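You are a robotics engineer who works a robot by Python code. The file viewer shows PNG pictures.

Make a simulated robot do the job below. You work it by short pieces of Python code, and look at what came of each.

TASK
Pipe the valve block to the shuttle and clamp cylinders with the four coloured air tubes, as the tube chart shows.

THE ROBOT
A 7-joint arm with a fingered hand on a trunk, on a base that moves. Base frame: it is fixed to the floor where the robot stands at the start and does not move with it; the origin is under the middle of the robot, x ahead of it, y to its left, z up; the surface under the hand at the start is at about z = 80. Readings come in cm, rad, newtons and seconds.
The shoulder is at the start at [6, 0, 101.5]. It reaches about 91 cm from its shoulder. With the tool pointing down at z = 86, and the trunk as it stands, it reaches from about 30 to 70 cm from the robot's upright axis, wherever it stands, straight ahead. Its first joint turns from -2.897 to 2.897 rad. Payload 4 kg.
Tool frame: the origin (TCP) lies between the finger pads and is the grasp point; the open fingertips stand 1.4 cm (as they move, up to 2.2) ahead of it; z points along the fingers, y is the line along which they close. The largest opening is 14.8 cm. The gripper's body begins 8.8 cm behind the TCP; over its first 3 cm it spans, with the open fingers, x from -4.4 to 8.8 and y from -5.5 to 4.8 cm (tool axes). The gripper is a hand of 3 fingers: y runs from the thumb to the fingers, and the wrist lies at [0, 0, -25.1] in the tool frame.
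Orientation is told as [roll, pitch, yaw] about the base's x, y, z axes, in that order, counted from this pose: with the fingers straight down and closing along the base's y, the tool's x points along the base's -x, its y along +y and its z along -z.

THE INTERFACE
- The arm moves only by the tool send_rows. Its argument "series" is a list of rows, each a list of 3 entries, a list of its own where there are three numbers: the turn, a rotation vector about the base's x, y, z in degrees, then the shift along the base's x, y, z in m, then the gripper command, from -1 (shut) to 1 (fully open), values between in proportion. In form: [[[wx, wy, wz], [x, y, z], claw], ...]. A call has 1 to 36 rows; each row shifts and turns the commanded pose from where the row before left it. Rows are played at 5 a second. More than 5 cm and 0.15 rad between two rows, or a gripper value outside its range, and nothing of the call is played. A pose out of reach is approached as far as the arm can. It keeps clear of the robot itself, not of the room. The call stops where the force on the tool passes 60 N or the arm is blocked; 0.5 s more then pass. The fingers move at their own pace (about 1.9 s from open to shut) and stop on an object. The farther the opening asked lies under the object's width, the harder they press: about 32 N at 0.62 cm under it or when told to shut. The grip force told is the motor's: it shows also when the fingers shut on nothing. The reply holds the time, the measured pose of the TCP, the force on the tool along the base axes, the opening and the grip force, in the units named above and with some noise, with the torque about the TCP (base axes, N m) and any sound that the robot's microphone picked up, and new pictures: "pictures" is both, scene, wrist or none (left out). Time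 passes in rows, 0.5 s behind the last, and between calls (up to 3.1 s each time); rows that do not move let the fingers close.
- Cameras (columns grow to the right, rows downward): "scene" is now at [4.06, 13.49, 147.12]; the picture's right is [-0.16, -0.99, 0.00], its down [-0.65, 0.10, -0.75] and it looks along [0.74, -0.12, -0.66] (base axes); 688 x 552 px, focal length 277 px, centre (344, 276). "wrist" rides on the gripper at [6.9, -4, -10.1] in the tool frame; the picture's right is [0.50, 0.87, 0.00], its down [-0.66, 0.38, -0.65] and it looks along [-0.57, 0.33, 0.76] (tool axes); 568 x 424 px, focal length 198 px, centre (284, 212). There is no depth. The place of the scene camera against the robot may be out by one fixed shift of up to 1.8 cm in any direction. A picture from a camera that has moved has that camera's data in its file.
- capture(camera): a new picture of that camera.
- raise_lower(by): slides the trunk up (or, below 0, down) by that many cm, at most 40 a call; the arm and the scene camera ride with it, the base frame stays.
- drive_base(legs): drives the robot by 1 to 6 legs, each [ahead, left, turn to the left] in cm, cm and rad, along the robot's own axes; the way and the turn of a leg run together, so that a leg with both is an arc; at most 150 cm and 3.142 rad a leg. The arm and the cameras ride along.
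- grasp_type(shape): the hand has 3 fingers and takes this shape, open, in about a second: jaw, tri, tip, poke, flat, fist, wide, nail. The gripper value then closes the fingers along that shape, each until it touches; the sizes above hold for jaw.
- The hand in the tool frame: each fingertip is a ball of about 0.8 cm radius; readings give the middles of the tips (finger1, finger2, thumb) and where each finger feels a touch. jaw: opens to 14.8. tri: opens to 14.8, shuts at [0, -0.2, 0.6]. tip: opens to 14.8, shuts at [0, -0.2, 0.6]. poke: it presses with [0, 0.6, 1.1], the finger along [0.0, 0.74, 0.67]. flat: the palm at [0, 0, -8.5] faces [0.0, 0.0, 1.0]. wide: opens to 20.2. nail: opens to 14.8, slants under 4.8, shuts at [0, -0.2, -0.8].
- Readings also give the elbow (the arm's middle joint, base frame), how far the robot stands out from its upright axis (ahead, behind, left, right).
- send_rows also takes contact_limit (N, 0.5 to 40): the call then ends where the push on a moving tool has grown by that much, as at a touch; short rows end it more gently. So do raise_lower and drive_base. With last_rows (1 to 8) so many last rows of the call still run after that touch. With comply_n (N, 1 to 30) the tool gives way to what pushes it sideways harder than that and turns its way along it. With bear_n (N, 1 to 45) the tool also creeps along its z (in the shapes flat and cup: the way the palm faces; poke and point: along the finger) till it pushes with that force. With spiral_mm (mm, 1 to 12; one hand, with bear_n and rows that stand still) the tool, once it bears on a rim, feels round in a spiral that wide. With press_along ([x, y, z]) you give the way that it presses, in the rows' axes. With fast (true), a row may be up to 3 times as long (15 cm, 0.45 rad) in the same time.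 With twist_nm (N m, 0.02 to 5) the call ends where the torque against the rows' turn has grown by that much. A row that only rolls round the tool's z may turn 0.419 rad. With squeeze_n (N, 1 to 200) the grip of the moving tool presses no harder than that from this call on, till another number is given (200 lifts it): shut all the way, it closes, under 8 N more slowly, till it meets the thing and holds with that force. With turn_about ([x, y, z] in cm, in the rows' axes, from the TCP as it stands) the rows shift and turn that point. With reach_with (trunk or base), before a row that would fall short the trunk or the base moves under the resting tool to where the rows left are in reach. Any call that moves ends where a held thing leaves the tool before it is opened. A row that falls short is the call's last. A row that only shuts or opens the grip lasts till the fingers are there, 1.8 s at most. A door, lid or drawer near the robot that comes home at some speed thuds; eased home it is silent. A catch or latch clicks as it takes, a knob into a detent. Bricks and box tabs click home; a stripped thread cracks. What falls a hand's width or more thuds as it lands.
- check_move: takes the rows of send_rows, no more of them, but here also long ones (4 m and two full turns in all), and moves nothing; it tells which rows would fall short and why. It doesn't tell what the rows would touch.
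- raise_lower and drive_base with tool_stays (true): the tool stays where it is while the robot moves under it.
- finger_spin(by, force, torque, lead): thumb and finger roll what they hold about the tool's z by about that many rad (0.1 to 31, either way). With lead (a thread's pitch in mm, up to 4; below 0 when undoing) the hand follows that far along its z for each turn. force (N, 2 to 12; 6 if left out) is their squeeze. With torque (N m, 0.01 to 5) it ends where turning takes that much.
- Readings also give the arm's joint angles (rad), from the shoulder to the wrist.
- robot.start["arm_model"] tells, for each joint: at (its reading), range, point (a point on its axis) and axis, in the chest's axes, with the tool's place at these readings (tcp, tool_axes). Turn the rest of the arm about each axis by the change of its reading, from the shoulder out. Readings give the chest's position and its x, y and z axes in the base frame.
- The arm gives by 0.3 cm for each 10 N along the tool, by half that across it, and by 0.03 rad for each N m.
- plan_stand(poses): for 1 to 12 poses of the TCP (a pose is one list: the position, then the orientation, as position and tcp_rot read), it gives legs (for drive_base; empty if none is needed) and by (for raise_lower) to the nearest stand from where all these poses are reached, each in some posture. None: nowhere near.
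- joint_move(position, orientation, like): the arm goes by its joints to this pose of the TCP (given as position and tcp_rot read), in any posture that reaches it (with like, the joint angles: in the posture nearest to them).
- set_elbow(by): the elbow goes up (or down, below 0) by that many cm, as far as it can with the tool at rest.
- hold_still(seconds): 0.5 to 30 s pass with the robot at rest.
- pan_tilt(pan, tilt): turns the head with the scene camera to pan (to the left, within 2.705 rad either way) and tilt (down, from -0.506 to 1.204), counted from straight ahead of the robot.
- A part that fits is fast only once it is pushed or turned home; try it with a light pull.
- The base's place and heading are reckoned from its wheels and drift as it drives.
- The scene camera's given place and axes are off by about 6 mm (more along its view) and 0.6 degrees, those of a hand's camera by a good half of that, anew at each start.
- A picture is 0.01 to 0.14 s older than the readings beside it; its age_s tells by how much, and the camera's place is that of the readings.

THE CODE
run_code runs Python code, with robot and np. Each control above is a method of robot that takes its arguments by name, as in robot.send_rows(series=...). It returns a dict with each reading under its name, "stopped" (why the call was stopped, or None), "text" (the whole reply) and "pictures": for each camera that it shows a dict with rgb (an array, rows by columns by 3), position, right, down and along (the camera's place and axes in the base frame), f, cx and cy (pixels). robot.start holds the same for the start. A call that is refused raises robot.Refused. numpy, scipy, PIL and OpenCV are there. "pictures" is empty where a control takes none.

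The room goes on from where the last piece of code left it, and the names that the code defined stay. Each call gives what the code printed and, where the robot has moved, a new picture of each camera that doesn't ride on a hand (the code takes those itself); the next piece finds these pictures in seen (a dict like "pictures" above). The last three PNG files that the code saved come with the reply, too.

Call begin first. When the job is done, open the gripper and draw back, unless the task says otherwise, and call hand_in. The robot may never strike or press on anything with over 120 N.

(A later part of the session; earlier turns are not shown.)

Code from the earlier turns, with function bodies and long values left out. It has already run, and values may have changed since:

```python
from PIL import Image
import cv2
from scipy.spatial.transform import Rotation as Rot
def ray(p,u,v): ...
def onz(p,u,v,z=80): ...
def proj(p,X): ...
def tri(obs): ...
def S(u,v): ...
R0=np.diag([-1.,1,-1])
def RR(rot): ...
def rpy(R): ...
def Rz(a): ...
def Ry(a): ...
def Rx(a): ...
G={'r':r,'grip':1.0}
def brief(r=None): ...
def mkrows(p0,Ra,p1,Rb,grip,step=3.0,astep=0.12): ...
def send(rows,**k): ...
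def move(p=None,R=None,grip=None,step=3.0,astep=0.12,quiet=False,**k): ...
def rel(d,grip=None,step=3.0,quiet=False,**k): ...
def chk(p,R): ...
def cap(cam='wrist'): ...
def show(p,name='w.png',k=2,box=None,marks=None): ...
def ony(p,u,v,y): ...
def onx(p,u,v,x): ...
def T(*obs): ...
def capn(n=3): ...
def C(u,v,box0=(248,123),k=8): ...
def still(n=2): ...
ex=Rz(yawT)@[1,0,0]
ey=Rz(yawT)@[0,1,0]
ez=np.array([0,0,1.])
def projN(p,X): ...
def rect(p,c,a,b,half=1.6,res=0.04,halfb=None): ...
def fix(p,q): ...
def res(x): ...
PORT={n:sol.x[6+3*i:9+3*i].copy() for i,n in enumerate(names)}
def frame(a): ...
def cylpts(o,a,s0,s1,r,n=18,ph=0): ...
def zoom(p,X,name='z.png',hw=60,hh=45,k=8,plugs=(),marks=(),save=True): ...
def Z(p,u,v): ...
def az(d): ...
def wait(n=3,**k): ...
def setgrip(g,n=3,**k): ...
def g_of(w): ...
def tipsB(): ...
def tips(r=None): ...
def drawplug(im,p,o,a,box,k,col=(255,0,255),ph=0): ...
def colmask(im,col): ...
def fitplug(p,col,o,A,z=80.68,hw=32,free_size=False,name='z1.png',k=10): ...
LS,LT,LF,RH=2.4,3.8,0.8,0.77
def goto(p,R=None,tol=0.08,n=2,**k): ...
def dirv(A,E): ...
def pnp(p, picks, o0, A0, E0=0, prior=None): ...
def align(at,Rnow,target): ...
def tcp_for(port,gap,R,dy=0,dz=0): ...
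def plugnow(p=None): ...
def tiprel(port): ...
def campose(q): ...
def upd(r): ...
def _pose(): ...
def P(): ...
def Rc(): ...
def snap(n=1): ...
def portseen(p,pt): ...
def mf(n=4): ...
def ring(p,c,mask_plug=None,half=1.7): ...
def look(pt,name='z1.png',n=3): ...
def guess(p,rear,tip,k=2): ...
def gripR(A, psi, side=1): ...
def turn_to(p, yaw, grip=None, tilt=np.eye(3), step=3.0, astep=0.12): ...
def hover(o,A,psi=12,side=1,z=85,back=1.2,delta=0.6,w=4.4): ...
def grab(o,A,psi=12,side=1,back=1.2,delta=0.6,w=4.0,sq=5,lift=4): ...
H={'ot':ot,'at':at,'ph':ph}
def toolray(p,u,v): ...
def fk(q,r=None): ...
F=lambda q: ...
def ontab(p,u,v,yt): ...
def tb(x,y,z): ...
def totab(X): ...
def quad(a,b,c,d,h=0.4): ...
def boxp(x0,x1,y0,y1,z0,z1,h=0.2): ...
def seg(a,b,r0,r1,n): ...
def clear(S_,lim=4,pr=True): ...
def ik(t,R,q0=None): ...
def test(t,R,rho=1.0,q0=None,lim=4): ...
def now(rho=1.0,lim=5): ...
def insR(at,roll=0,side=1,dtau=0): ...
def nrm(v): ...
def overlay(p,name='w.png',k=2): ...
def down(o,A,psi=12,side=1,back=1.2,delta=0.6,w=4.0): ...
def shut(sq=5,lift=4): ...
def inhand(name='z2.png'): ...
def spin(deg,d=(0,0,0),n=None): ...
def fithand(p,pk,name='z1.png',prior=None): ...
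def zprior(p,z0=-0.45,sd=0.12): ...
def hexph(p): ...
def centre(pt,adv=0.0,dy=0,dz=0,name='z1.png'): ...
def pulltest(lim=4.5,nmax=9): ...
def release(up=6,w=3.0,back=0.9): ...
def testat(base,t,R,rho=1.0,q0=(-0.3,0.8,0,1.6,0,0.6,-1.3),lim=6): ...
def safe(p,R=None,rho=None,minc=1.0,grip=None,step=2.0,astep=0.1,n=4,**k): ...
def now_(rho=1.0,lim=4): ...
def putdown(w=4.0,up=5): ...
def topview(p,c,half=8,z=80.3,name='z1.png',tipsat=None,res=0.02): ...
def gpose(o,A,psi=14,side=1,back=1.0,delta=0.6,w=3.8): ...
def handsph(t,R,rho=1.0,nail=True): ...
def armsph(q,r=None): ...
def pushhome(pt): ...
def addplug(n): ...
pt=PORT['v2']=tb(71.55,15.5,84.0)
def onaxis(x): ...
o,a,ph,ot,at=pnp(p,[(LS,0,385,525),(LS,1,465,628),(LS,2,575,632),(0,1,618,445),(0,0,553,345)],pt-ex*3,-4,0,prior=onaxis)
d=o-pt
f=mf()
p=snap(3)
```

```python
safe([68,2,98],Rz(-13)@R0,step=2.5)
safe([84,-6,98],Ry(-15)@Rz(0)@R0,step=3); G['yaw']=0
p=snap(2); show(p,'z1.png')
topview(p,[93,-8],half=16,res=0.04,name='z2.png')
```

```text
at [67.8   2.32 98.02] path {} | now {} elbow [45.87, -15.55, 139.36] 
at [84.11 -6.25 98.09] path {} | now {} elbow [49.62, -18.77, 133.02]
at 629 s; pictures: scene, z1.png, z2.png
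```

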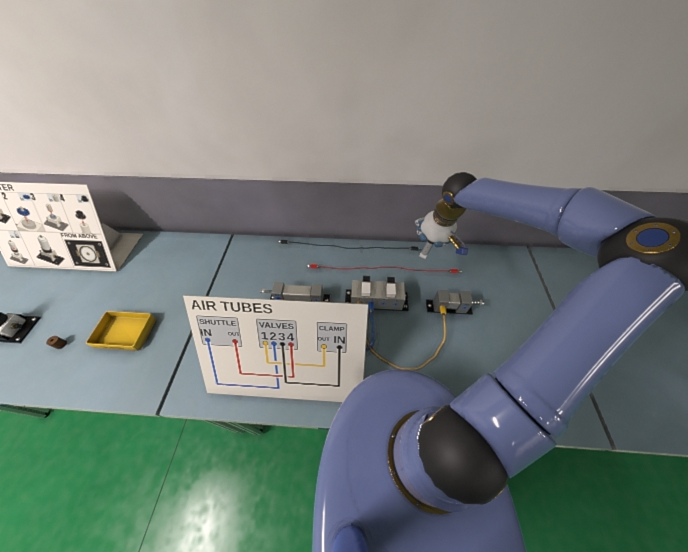

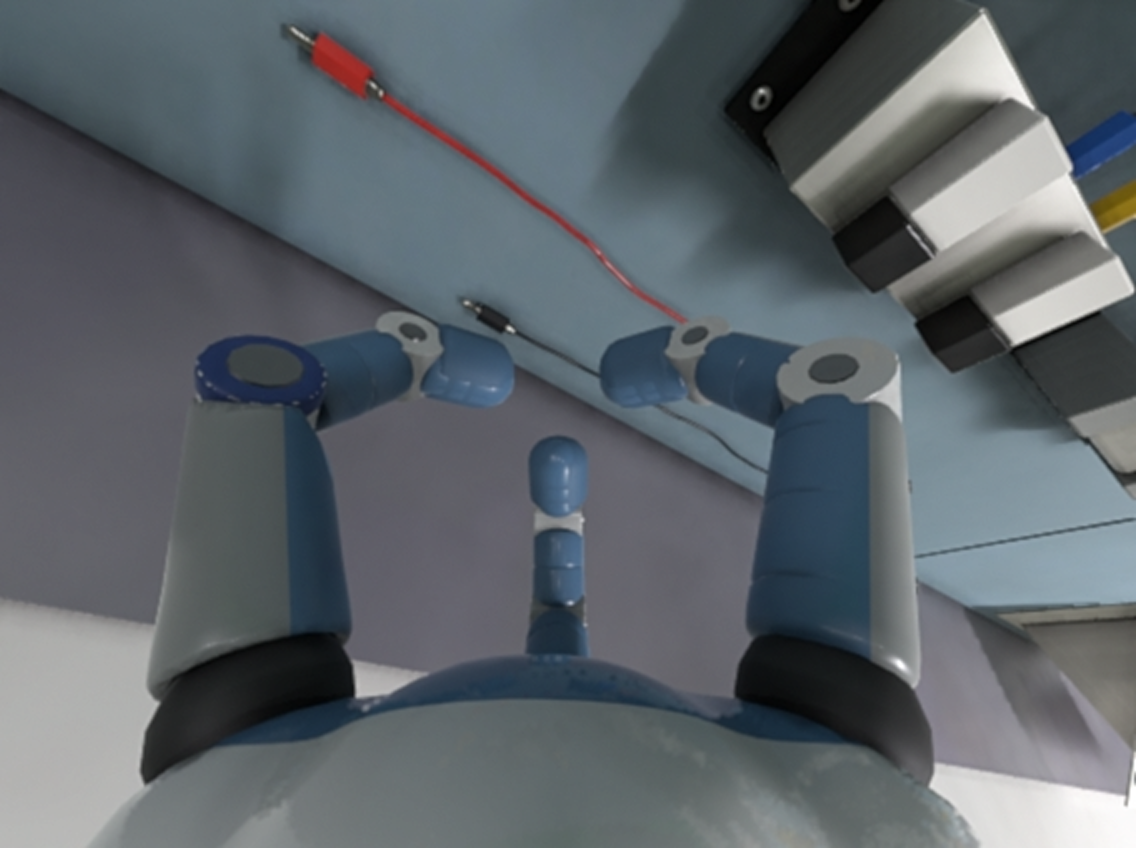

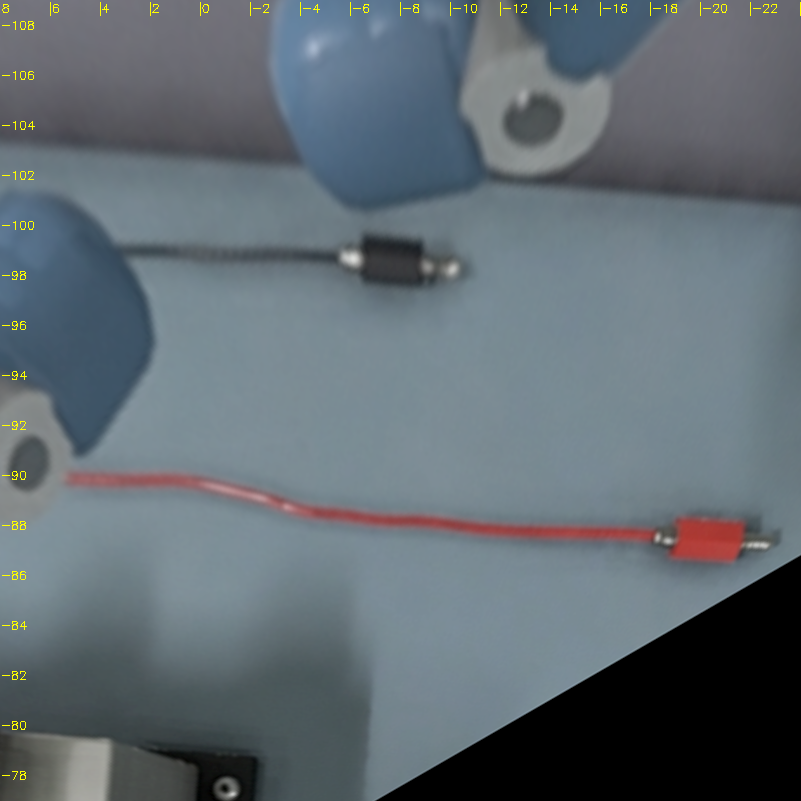

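```python
ob,Ab=fitplug(p,'k',[98.2,-6.5,80.68],-94,name='z2.png')
for u,v in [(100,150),(250,226),(380,295),(560,390),(700,462)]:
    X=onz(p,u/2,v/2,80); print(X,totab(X))
r=upd(robot.grasp_type(shape='poke')); G['grip']=1.0; tips(); print(r['grip_width'])
p=snap(2); show(p,'z1.png')
s=cap('scene'); show(s,'z3.png',k=6,box=(380,160,520,290))
```

```text
plug rear [98.28 -6.57 80.68] az -96.2 roll -0.18 [] cost 93.5
[100.96 -34.77  80.  ] [103.14 -27.65  80.  ]
[101.33 -26.04  80.  ] [102.9  -18.91  80.  ]
[102.06 -16.53  80.  ] [102.97  -9.37  80.  ]
[103.38   1.38  80.  ] [103.03   8.59  80.  ]
[104.55  21.16  80.  ] [102.82  28.41  80.  ]
   tips [[1.53, 0.98, -2.99], [-1.46, 0.92, -3.07], [-0.03, 0.22, 0.63]] touch None
0.0
at 630 s; pictures: scene, z2.png, z1.png, z3.png
```

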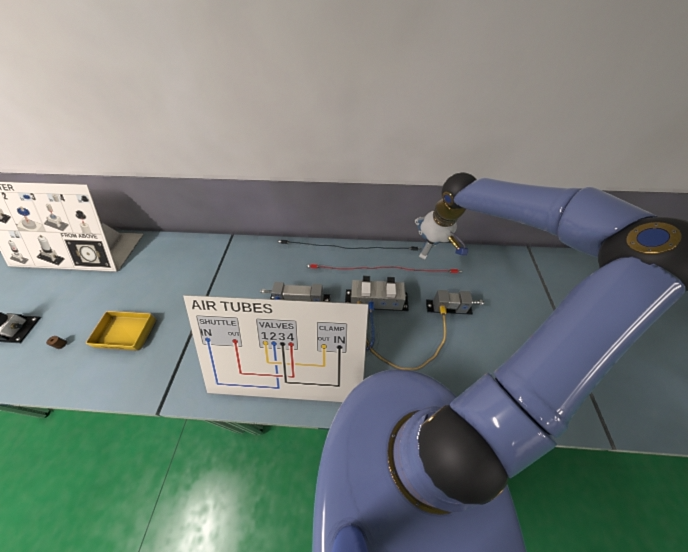

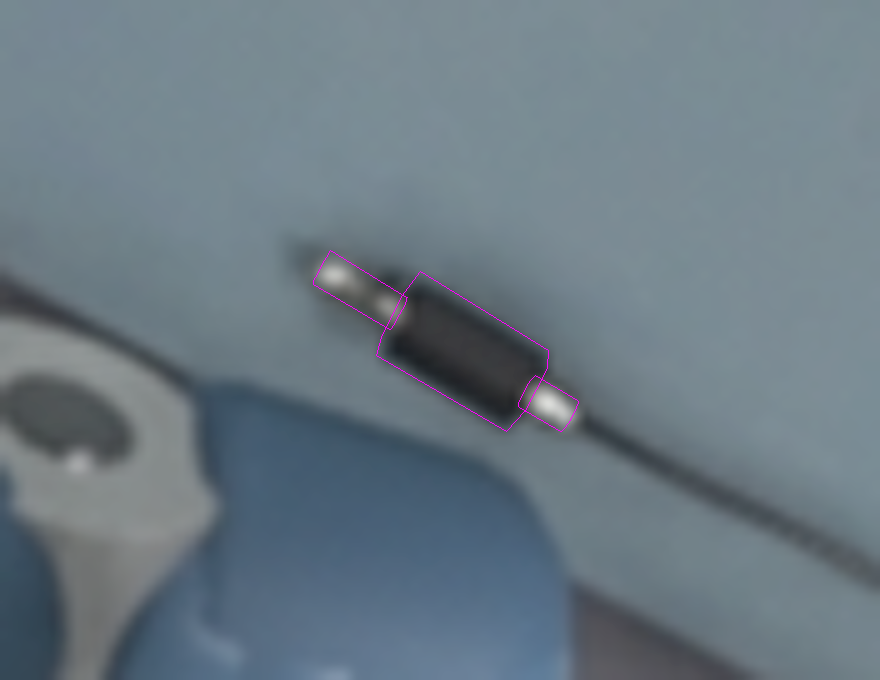

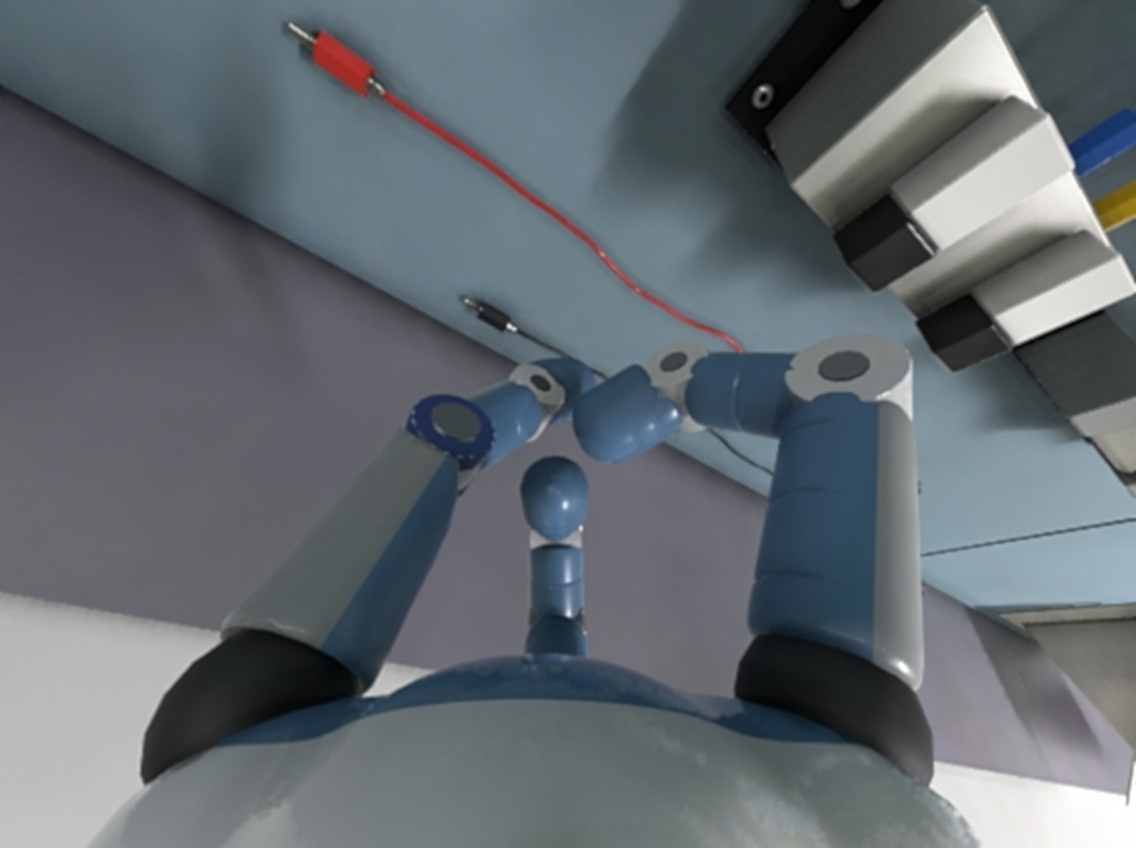

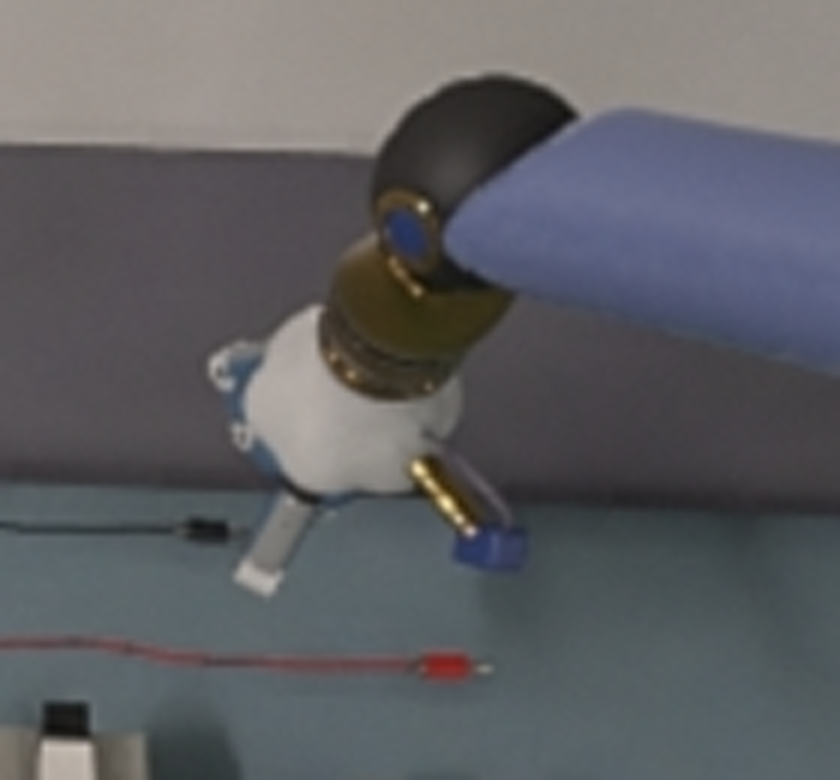

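```python
def pokesph(t,R):
    S_=handsph(t,R)
    for n_,A,J in (('f1',30,[(1.8,-3),(3.7,-1.9),(6.7,-4.7),(3.9,-9)]),('f2',150,[(1.8,-3),(3.7,-1.9),(6.7,-4.7),(3.9,-9)]),('th',270,[(-0.2,0.6),(1.45,-0.9),(3.8,-4.0),(3.9,-9)])):
        e=az(A); pt_=lambda r_,z: t+R@(e*r_+ez*z)
        S_[n_]=seg(pt_(*J[0]),pt_(*J[1]),0.85,0.85,5)+seg(pt_(*J[1]),pt_(*J[2]),0.85,1.0,8)+seg(pt_(*J[2]),pt_(*J[3]),1.0,1.2,6)
    return S_
TP=np.array([0,0.2,0.6])
Rp=Rot.from_rotvec(-ey*np.radians(28)).as_matrix()@Rz(31)@R0
c=totab(ob); tipT=tb(c[0]+1.95,c[1]-0.6,81.0); t=tipT-Rp@TP
S_=pokesph(t,Rp)
for k,v in S_.items(): print(k,'minz %.2f'%min(s[0][2]-s[1] for s in v),'max x %.2f'%max(totab(s[0])[0]+s[1] for s in v))
q,e=ik(t,Rp); print(e,q,fk(q)[0][3]); clear(armsph(q),6)
move(t+[-5,0,12],Rp,quiet=True); G['yaw']=31
goto(t+[0,0,3.5],Rp,step=1.5,contact_limit=3); brief()
p=snap(2); show(p,'z1.png',marks=[tipT,ob])
```

```text
palm minz 87.18 max x 99.64
cam minz 87.28 max x 94.19
f1 minz 80.68 max x 98.13
f2 minz 83.15 max x 101.61
th minz 80.15 max x 101.43
0.008997606620116956 [ 0.62  1.44  0.96  1.16 -1.51  0.66 -1.5 ] [ 59.92 -14.42 117.7 ]
clear {}
t 637.6 pos [99.94, -7.48, 85.17] rot [-0.3, -0.392, 0.603] F [-0.2, 0.3, 0.8] T [0.03, 0.01, 0.02] w 0.0 ff 0.1 stop None
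    joints allow a turn about the tool's z of [4.538, -1.396]
at 638 s; pictures: scene, z1.png
```

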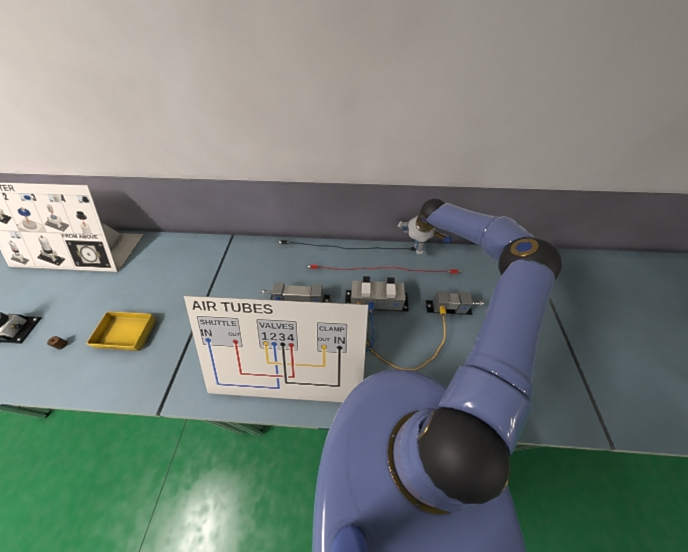

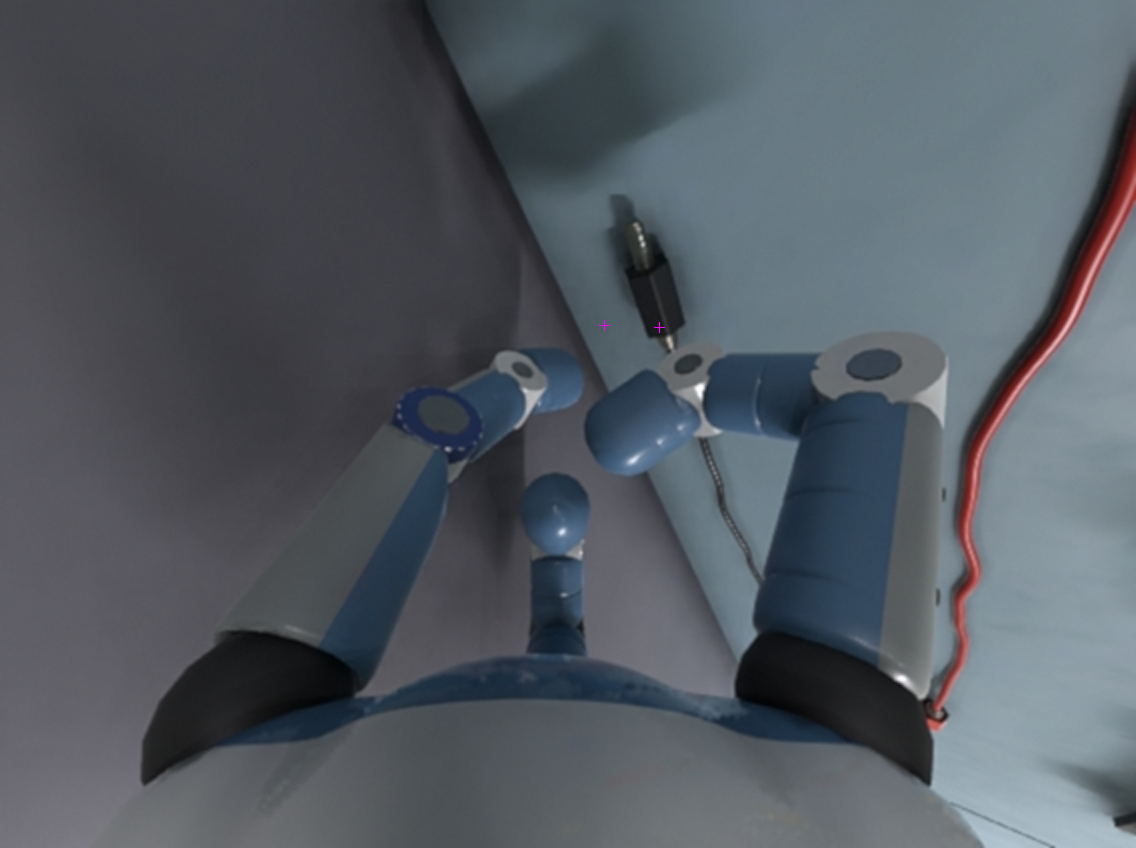

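```python
r=rel([0,0,-(P()[2]-t[2])],step=0.4,contact_limit=2); tips(); print(totab(P()+Rc()@TP))
p=snap(2); i1=zoom(p,ob,hw=90,hh=70,k=4,save=False)
if not r['stopped']:
    r=rel(-ex*3,step=0.4,contact_limit=3); tips()
p=snap(2); i2=zoom(p,ob-ex*2.5,hw=90,hh=70,k=4,save=False); Image.fromarray(np.hstack([i1,i2])).save('z1.png')
topview(p,[95,-6],half=9,name='z2.png',res=0.025)
```

```text
t 639.9 pos [99.96, -7.44, 81.71] rot [-0.3, -0.392, 0.603] F [0.0, 0.7, 0.8] T [0.01, 0.03, 0.01] w 0.0 ff 0.0 stop None
    joints allow a turn about the tool's z of [4.538, -1.396]
   tips [[1.6, 0.95, -3.22], [-1.71, 0.92, -3.2], [-0.12, 0.05, 0.55]] touch None
[100.39  -0.28  80.99]
t 641.9 pos [97.09, -7.22, 81.65] rot [-0.302, -0.39, 0.603] F [0.8, 0.4, 0.4] T [-0.05, 0.03, -0.03] w 0.0 ff 0.0 stop None
    joints allow a turn about the tool's z of [4.363, -1.571]
   tips [[1.6, 0.95, -3.22], [-1.71, 0.92, -3.2], [-0.12, 0.05, 0.55]] touch None
at 642 s; pictures: scene, z1.png, z2.png
```

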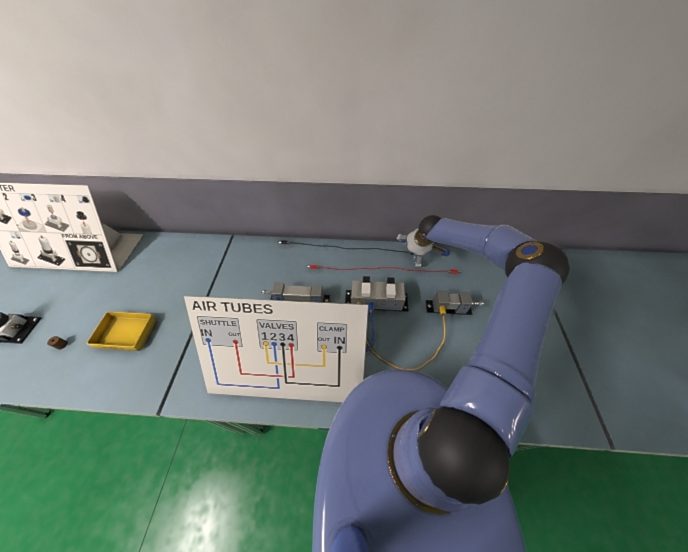

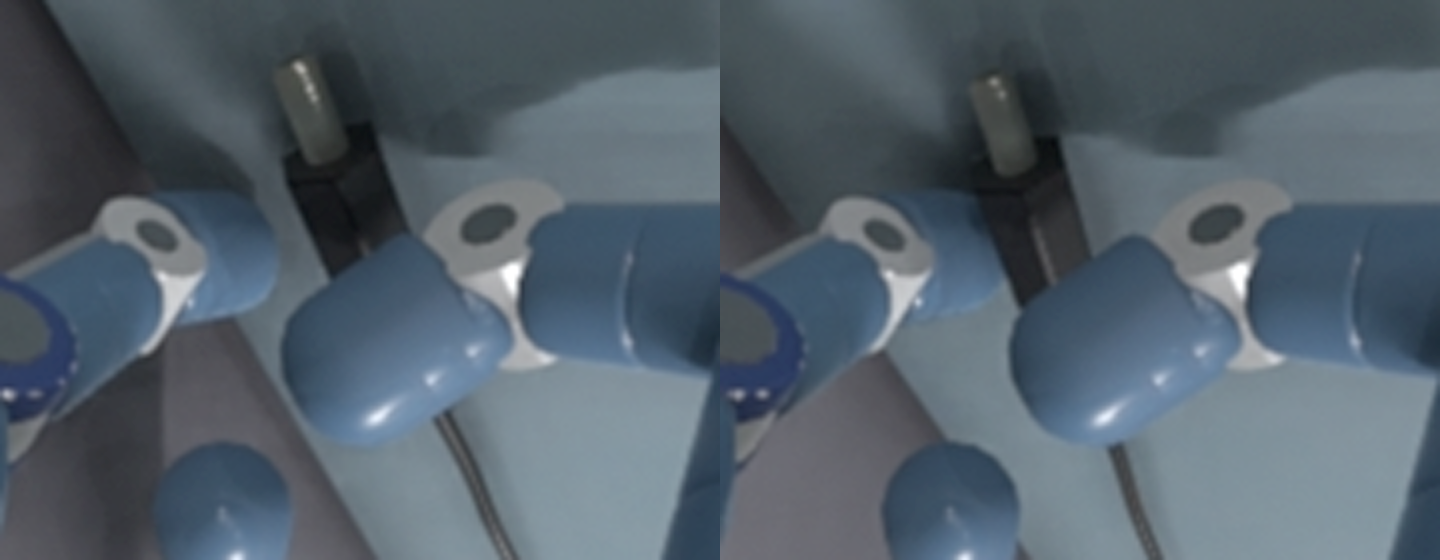

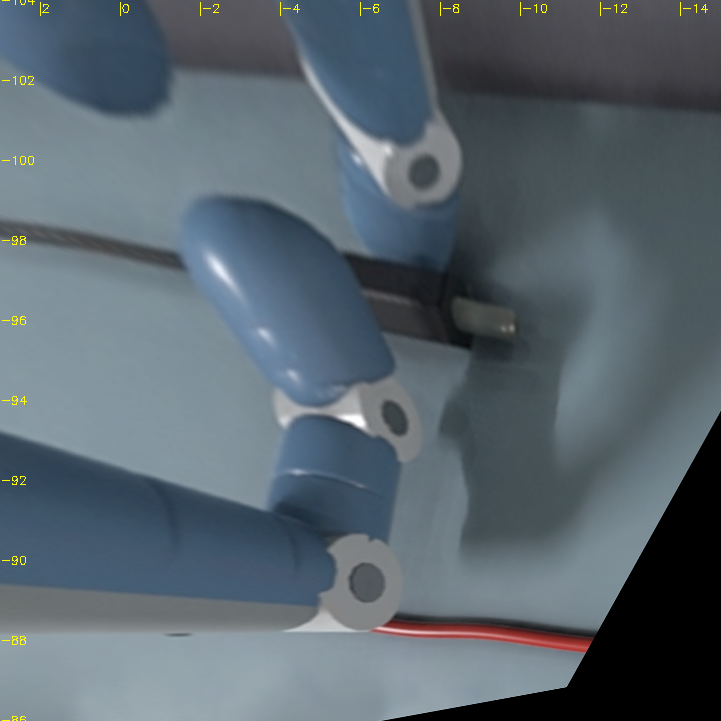

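```python
r=rel(-ex*3.0+ey*0.3,step=0.4,contact_limit=3); tips()
rel(ex*0.8,step=0.4,quiet=True); rel([-0.5,0,6],step=1.0,quiet=True)
turn_to([88,-6,92],0)
r=upd(robot.grasp_type(shape='nail')); G['grip']=1.0; setgrip(g_of(7),4)
ob=np.array([93.2,-6.3,80.68]); Ab=-103
print(test(np.r_[gpose(ob,Ab)[0][:2],85],gripR(Ab,12,1),4.3))
turn_to([90,-5.5,88],Ab+48-30)
p=snap(2); show(p,'z2.png'); topview(p,[93,-6],half=9,name='z1.png',res=0.025)
```

```text
t 644.1 pos [94.11, -6.77, 81.65] rot [-0.303, -0.393, 0.601] F [0.3, 0.6, 0.1] T [0.02, 0.04, 0.01] w 0.0 ff 0.0 stop None
    joints allow a turn about the tool's z of [4.538, -1.745]
   tips [[1.6, 0.95, -3.22], [-1.71, 0.92, -3.2], [-0.12, 0.05, 0.55]] touch None
ik err 0.01 [ 0.42  1.41  0.89  0.78 -0.94  1.24  0.1 ] elbow [ 62.72  -8.39 118.55] clear {'palm-wall': 3.5, 'f2-wall': 3.5}
{'palm-wall': 3.5, 'f2-wall': 3.5}
at 655 s; pictures: scene, z2.png, z1.png
```

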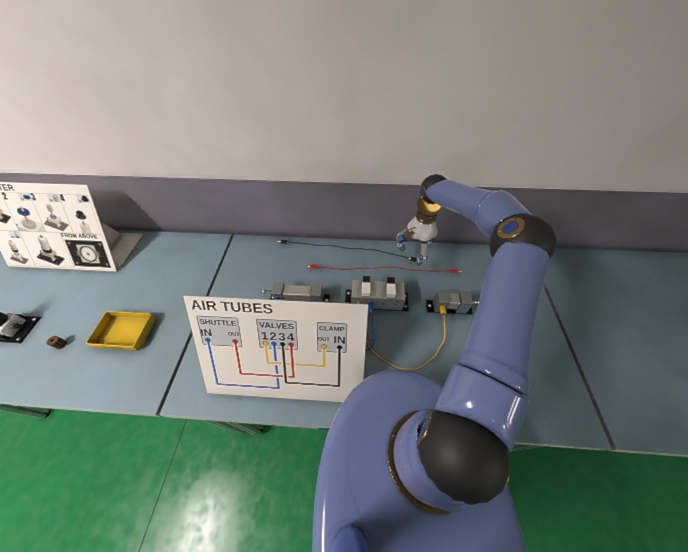

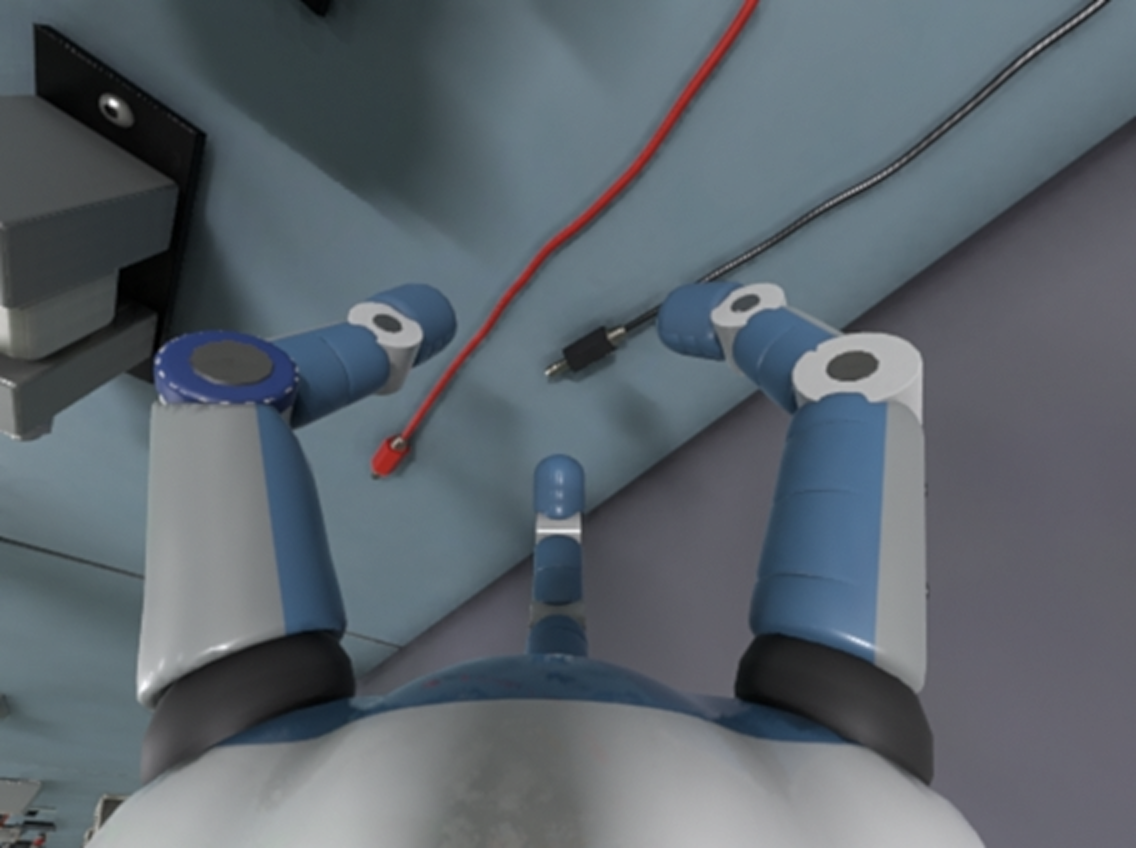

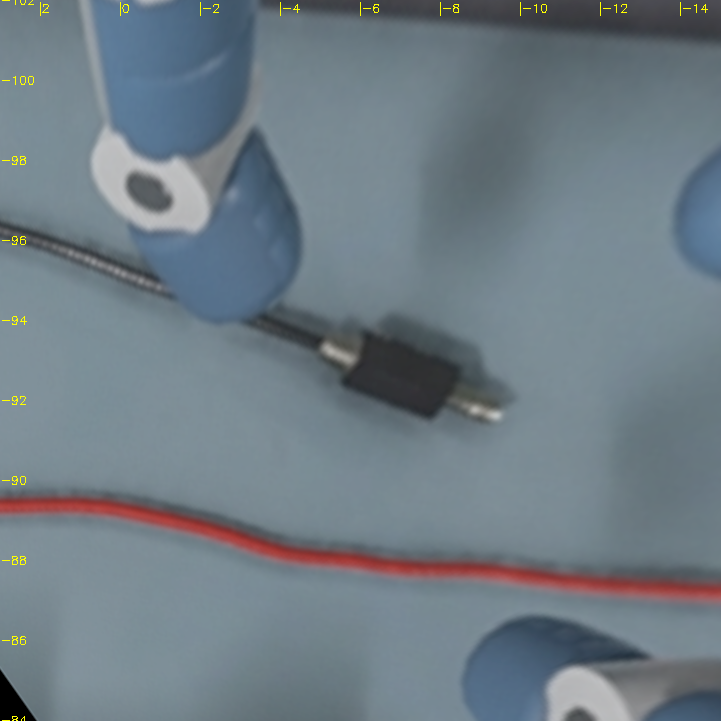

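```python
ob=np.array([92.85,-5.75,80.68]); Ab=-112
hover(ob,Ab,12,1,z=85,w=7)
p=snap(3); ob,Ab=fitplug(p,'k',ob,Ab,name='z2.png')
topview(p,ob,half=7,tipsat=gpose(ob,Ab,psi=12,side=1,back=1.0,delta=0.65,w=3.6))
t_,R_,_=gpose(ob,Ab,psi=12,side=1,back=1.0,delta=0.65,w=3.6); t_[2]=80; test(t_,R_,2.6)
```

```text
plug rear [93.17 -5.43 80.68] az -113.2 roll 0.31 [] cost 89.1
ik err 0.00 [ 0.36  1.49  0.78  0.71 -0.87  1.16  0.24] elbow [ 63.45  -6.67 115.68] clear {'palm-wall': 3.3}
at 657 s; pictures: scene, z2.png, z1.png
```

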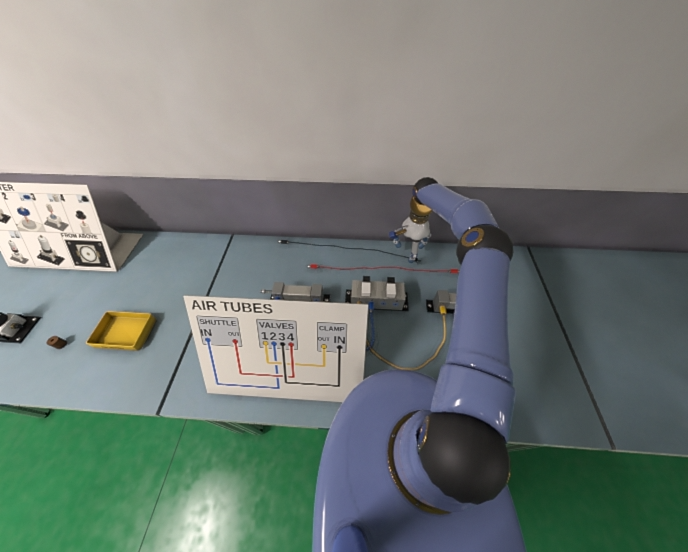

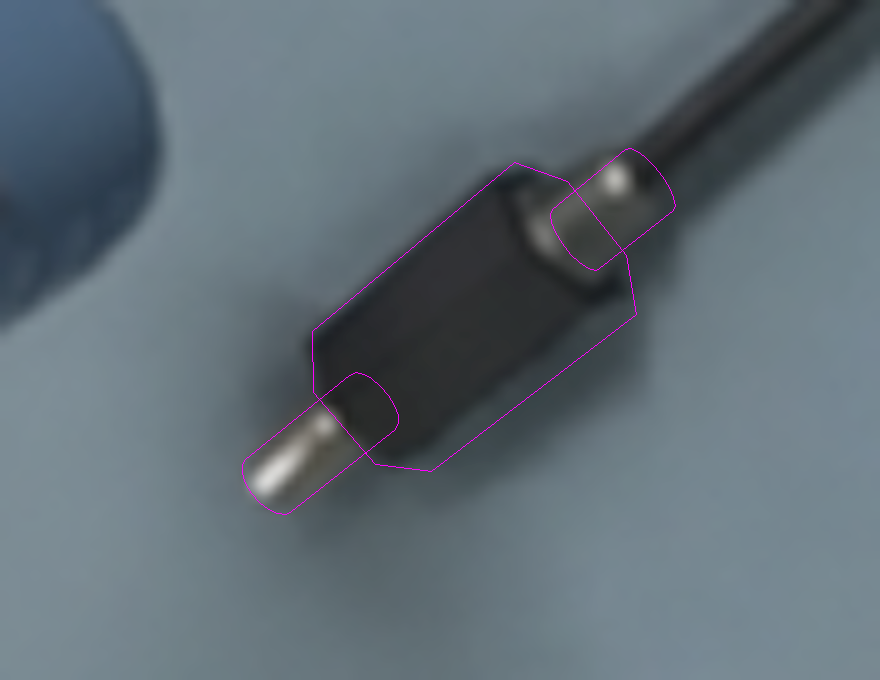

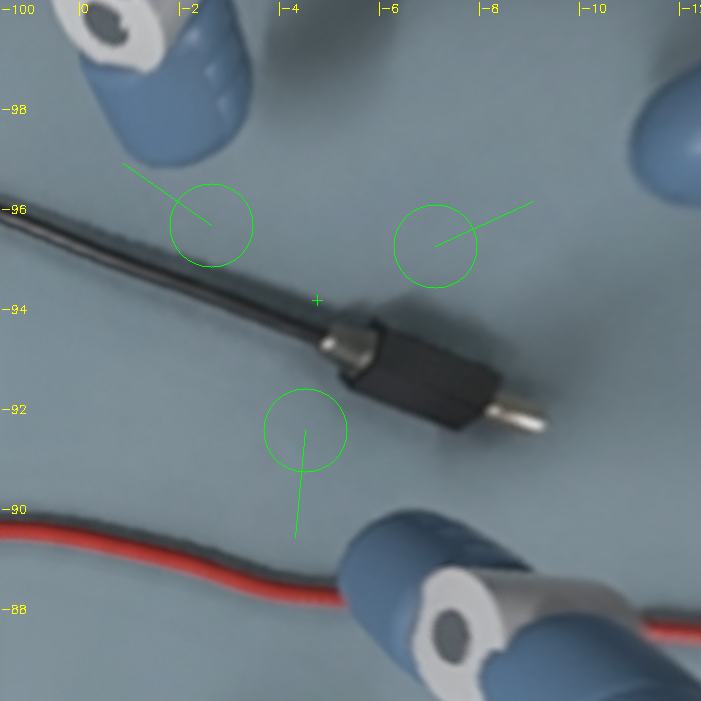

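```python
ob=ob-frame(az(Ab))[1]*0.12
p=down(ob,Ab,psi=12,side=1,back=1.0,delta=0.65,w=3.6); Image.fromarray(G['i1']).save('z3.png')
p=shut(lift=4)
```

```text
t 663.5 pos [94.29, -4.72, 79.94] rot [0.001, 0.001, -1.658] F [-0.3, 0.4, 1.8] T [0.0, 0.03, 0.02] w 3.58 ff 0.1 stop stopped in row 16: the force on the tool changed by as much as was asked; the commanded pose now lies on the row's line, as far along as the tool got
    touch [[1.74, 1.0, 0.04], None, [0.01, -2.58, -0.06]]
    joints allow a turn about the tool's z of [2.967, -3.316]
    stopped in row 16 the force on the tool changed by as much as was asked; the commanded pose now lies on the row's line, as far along as the tool got
down at [94.31 -4.61 79.99]
t 666.8 pos [94.27, -4.7, 79.92] rot [0.001, 0.001, -1.658] F [0.2, 0.2, 2.0] T [0.0, -0.03, 0.01] w 0.42 ff 5.1 stop None
    mean force [-0.49, 0.34, 1.19]
    joints allow a turn about the tool's z of [2.967, -3.316]
   tips [[0.45, 0.23, -0.81], [-0.8, 0.44, -0.89], [0.01, -1.24, -0.84]] touch None
t 668.9 pos [94.17, -4.73, 83.97] rot [-0.001, 0.001, -1.658] F [0.0, 0.0, 0.2] T [-0.04, 0.02, -0.03] w 0.43 ff 5.0 stop None
    mean force [0.16, 0.22, -0.31]
    joints allow a turn about the tool's z of [2.967, -3.316]
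   tips [[0.45, 0.23, -0.81], [-0.8, 0.44, -0.89], [0.01, -1.24, -0.84]] touch None
at 669 s; pictures: scene, z3.png, z1.png, z2.png
```

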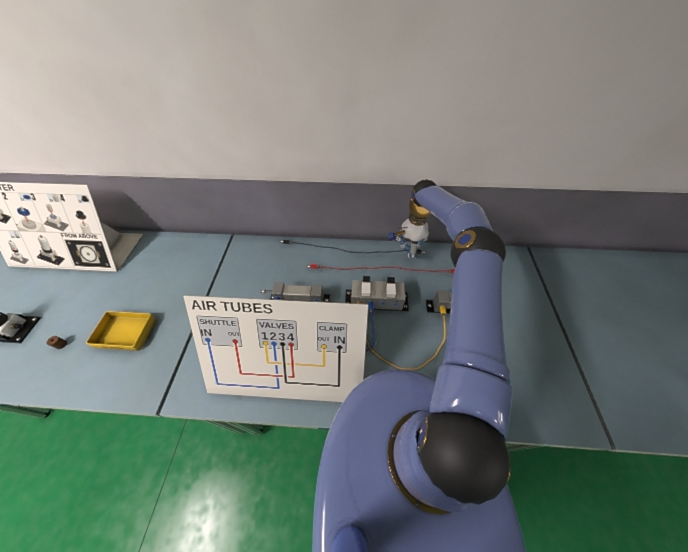

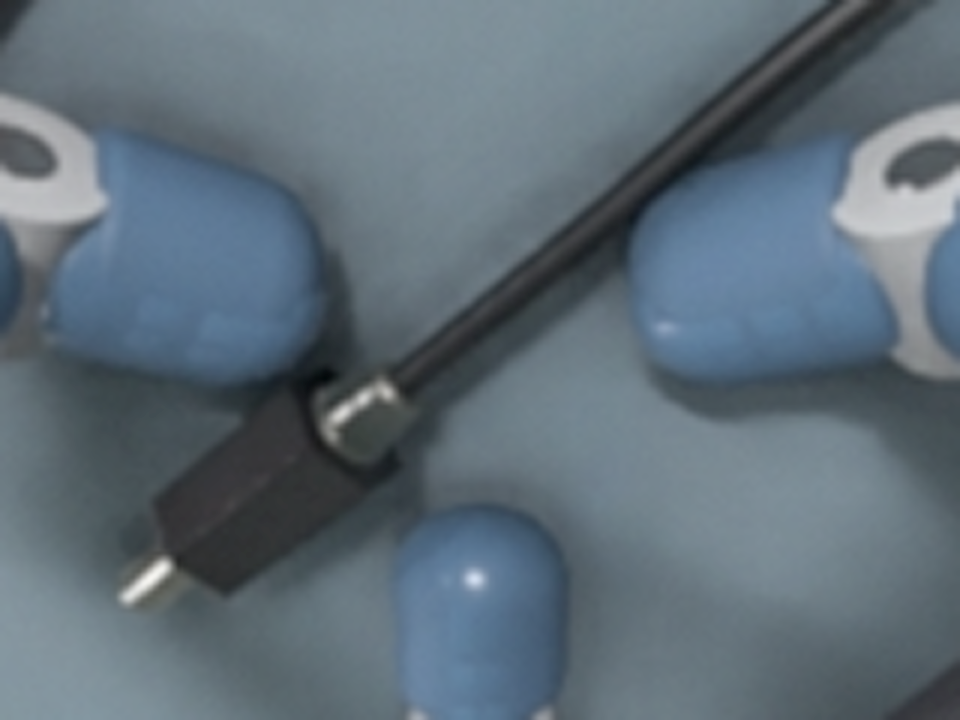

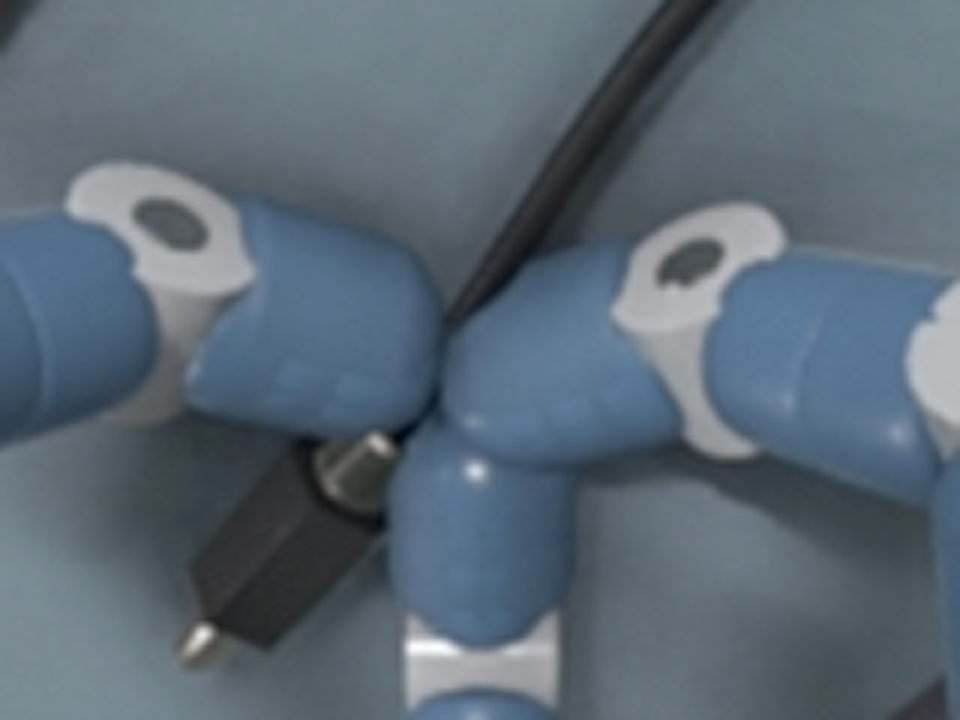

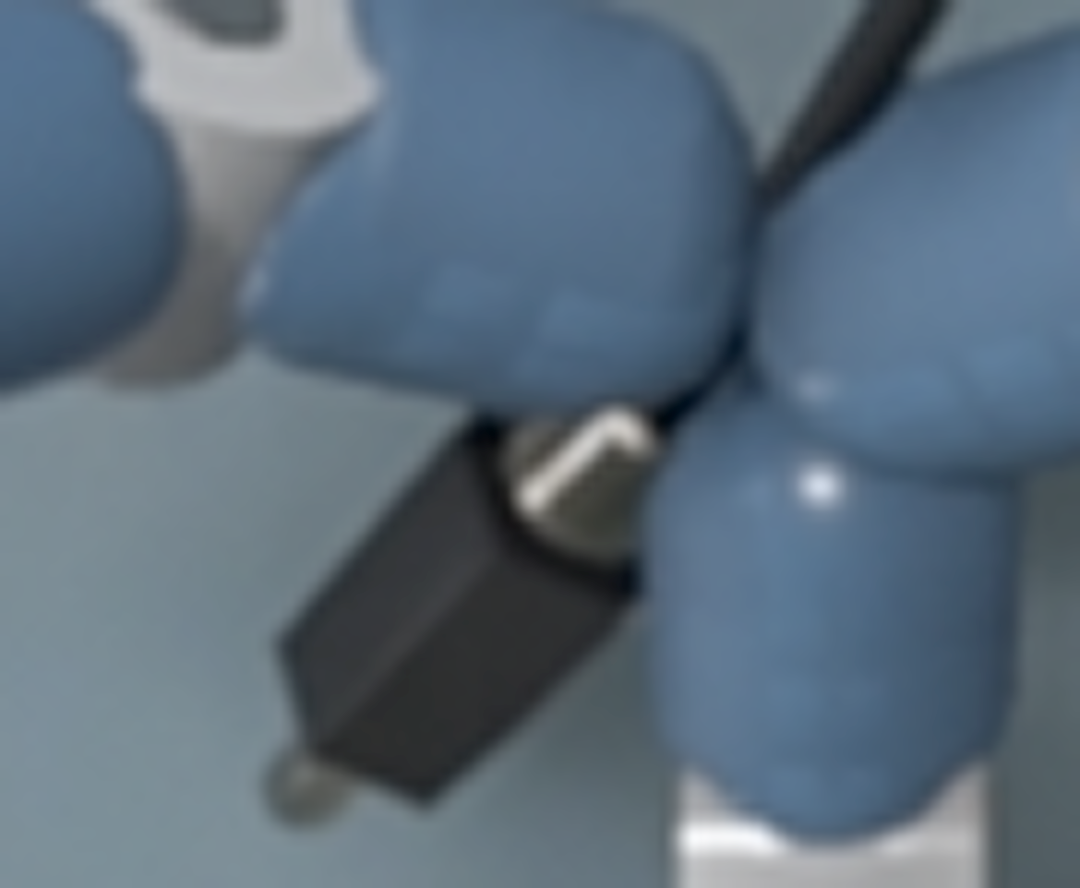

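```python
fithand(p,[(LS,0,275,645),(LS,1,312,755),(LS,2,428,808),(0,0,472,415),(0,1,505,532),(0,2,620,605)],prior=zprior(p,-0.45))
pt=PORT['v3']
for roll in (20,28,36):
    Ri=insR(H['at'],roll,1,0); print(roll,Rot.from_matrix(Ri@R0.T).as_euler('xyz',degrees=True)); test(tcp_for(pt,-1.55,Ri),Ri,0.9,q0=[1.299, 1.182, 1.087, 2.384, -1.285, 0.293, -0.688])
```

```text
rear [93.47 -6.44 84.21] az -99.7 el -5.6 rms 0.36 sd [0.03 0.1  0.1  0.57 0.76]
 in tool: rear [-1.7  -0.58 -0.35] axis [-0.99 -0.08  0.1 ] tip [-5.41 -0.89  0.02]
 angle from finger2 34.8 tau 5.6 rear ahead 1.70
20 [19.6  -6.89 -1.34]
ik err 0.00 [ 0.96  1.11  0.98  2.23 -1.43  0.49 -0.54] elbow [ 51.13 -20.87 128.45] clear {'palm-valve': 3.4, 'f1-pv2': 2.0, 'f2-valve': 0.2, 'f2-pv2': 1.1, 'th-valve': 3.0, 'th-pv2': 3.0}
28 [27.66 -7.2  -2.32]
ik err 0.00 [ 1.08  1.22  1.02  2.21 -1.3   0.46 -0.76] elbow [ 48.63 -24.14 125.27] clear {'palm-valve': 3.2, 'f1-pv2': 2.1, 'f2-valve': 0.2, 'f2-pv2': 1.4, 'th-valve': 3.0, 'th-pv2': 3.0}
36 [35.72 -7.36 -3.35]
ik err 0.01 [ 1.21  1.37  1.08  2.18 -1.2   0.51 -0.98] elbow [ 45.43 -27.19 120.36] clear {'palm-valve': 3.1, 'f1-pv2': 2.3, 'f2-valve': 0.3, 'f2-pv2': 1.7, 'th-valve': 3.0, 'th-pv2': 3.0}
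at 669 s; pictures: z1.png
```

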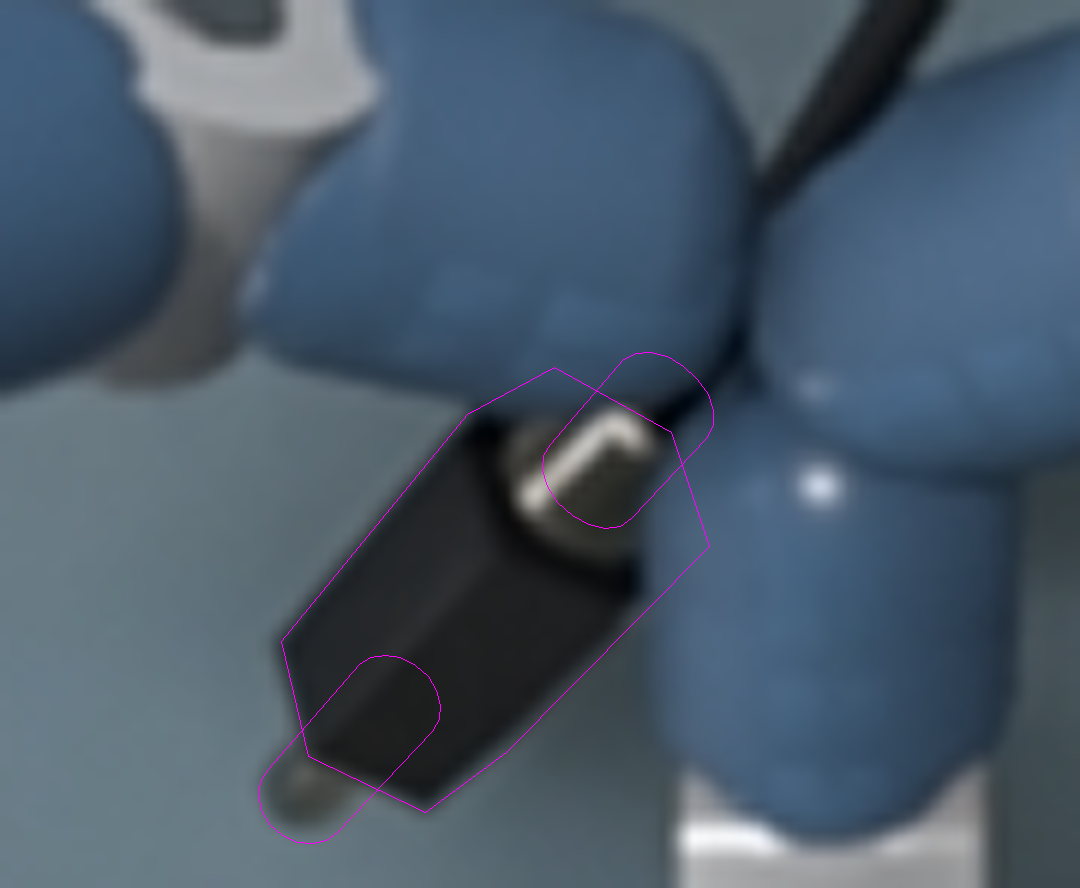

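```python
setgrip(-1,3,squeeze_n=9)
def Rh(head,pitch,yaw0=5): return Rz(head)@Ry(-pitch)@Rz(yaw0)@R0
safe([92,2,100],Rh(-95,12),rho=0.9,step=1.6,astep=0.07)
safe([91.5,13,114],Rh(-60,35),rho=0.9,step=1.6,astep=0.07)
safe([93,26,125],Rh(-20,50),rho=0.9,step=1.4,astep=0.07)
wait(3); tips(); s=cap('scene'); show(s,'z1.png',k=3,box=(200,60,560,330)); p=snap(2); show(p,'z2.png')
```

```text
at [91.98  2.16 99.96] path {'palm-wall': 3.5} | now {} elbow [61.27, -2.1, 129.43] 
at [ 91.63  12.81 114.15] path {} | now {} elbow [57.59, 6.55, 135.9] 
at [ 92.75  26.03 124.68] path {} | now {} elbow [52.82, 8.58, 140.95] 
   tips [[0.45, 0.23, -0.81], [-0.76, 0.42, -0.87], [0.01, -1.24, -0.84]] touch None
at 680 s; pictures: scene, z1.png, z2.png
```

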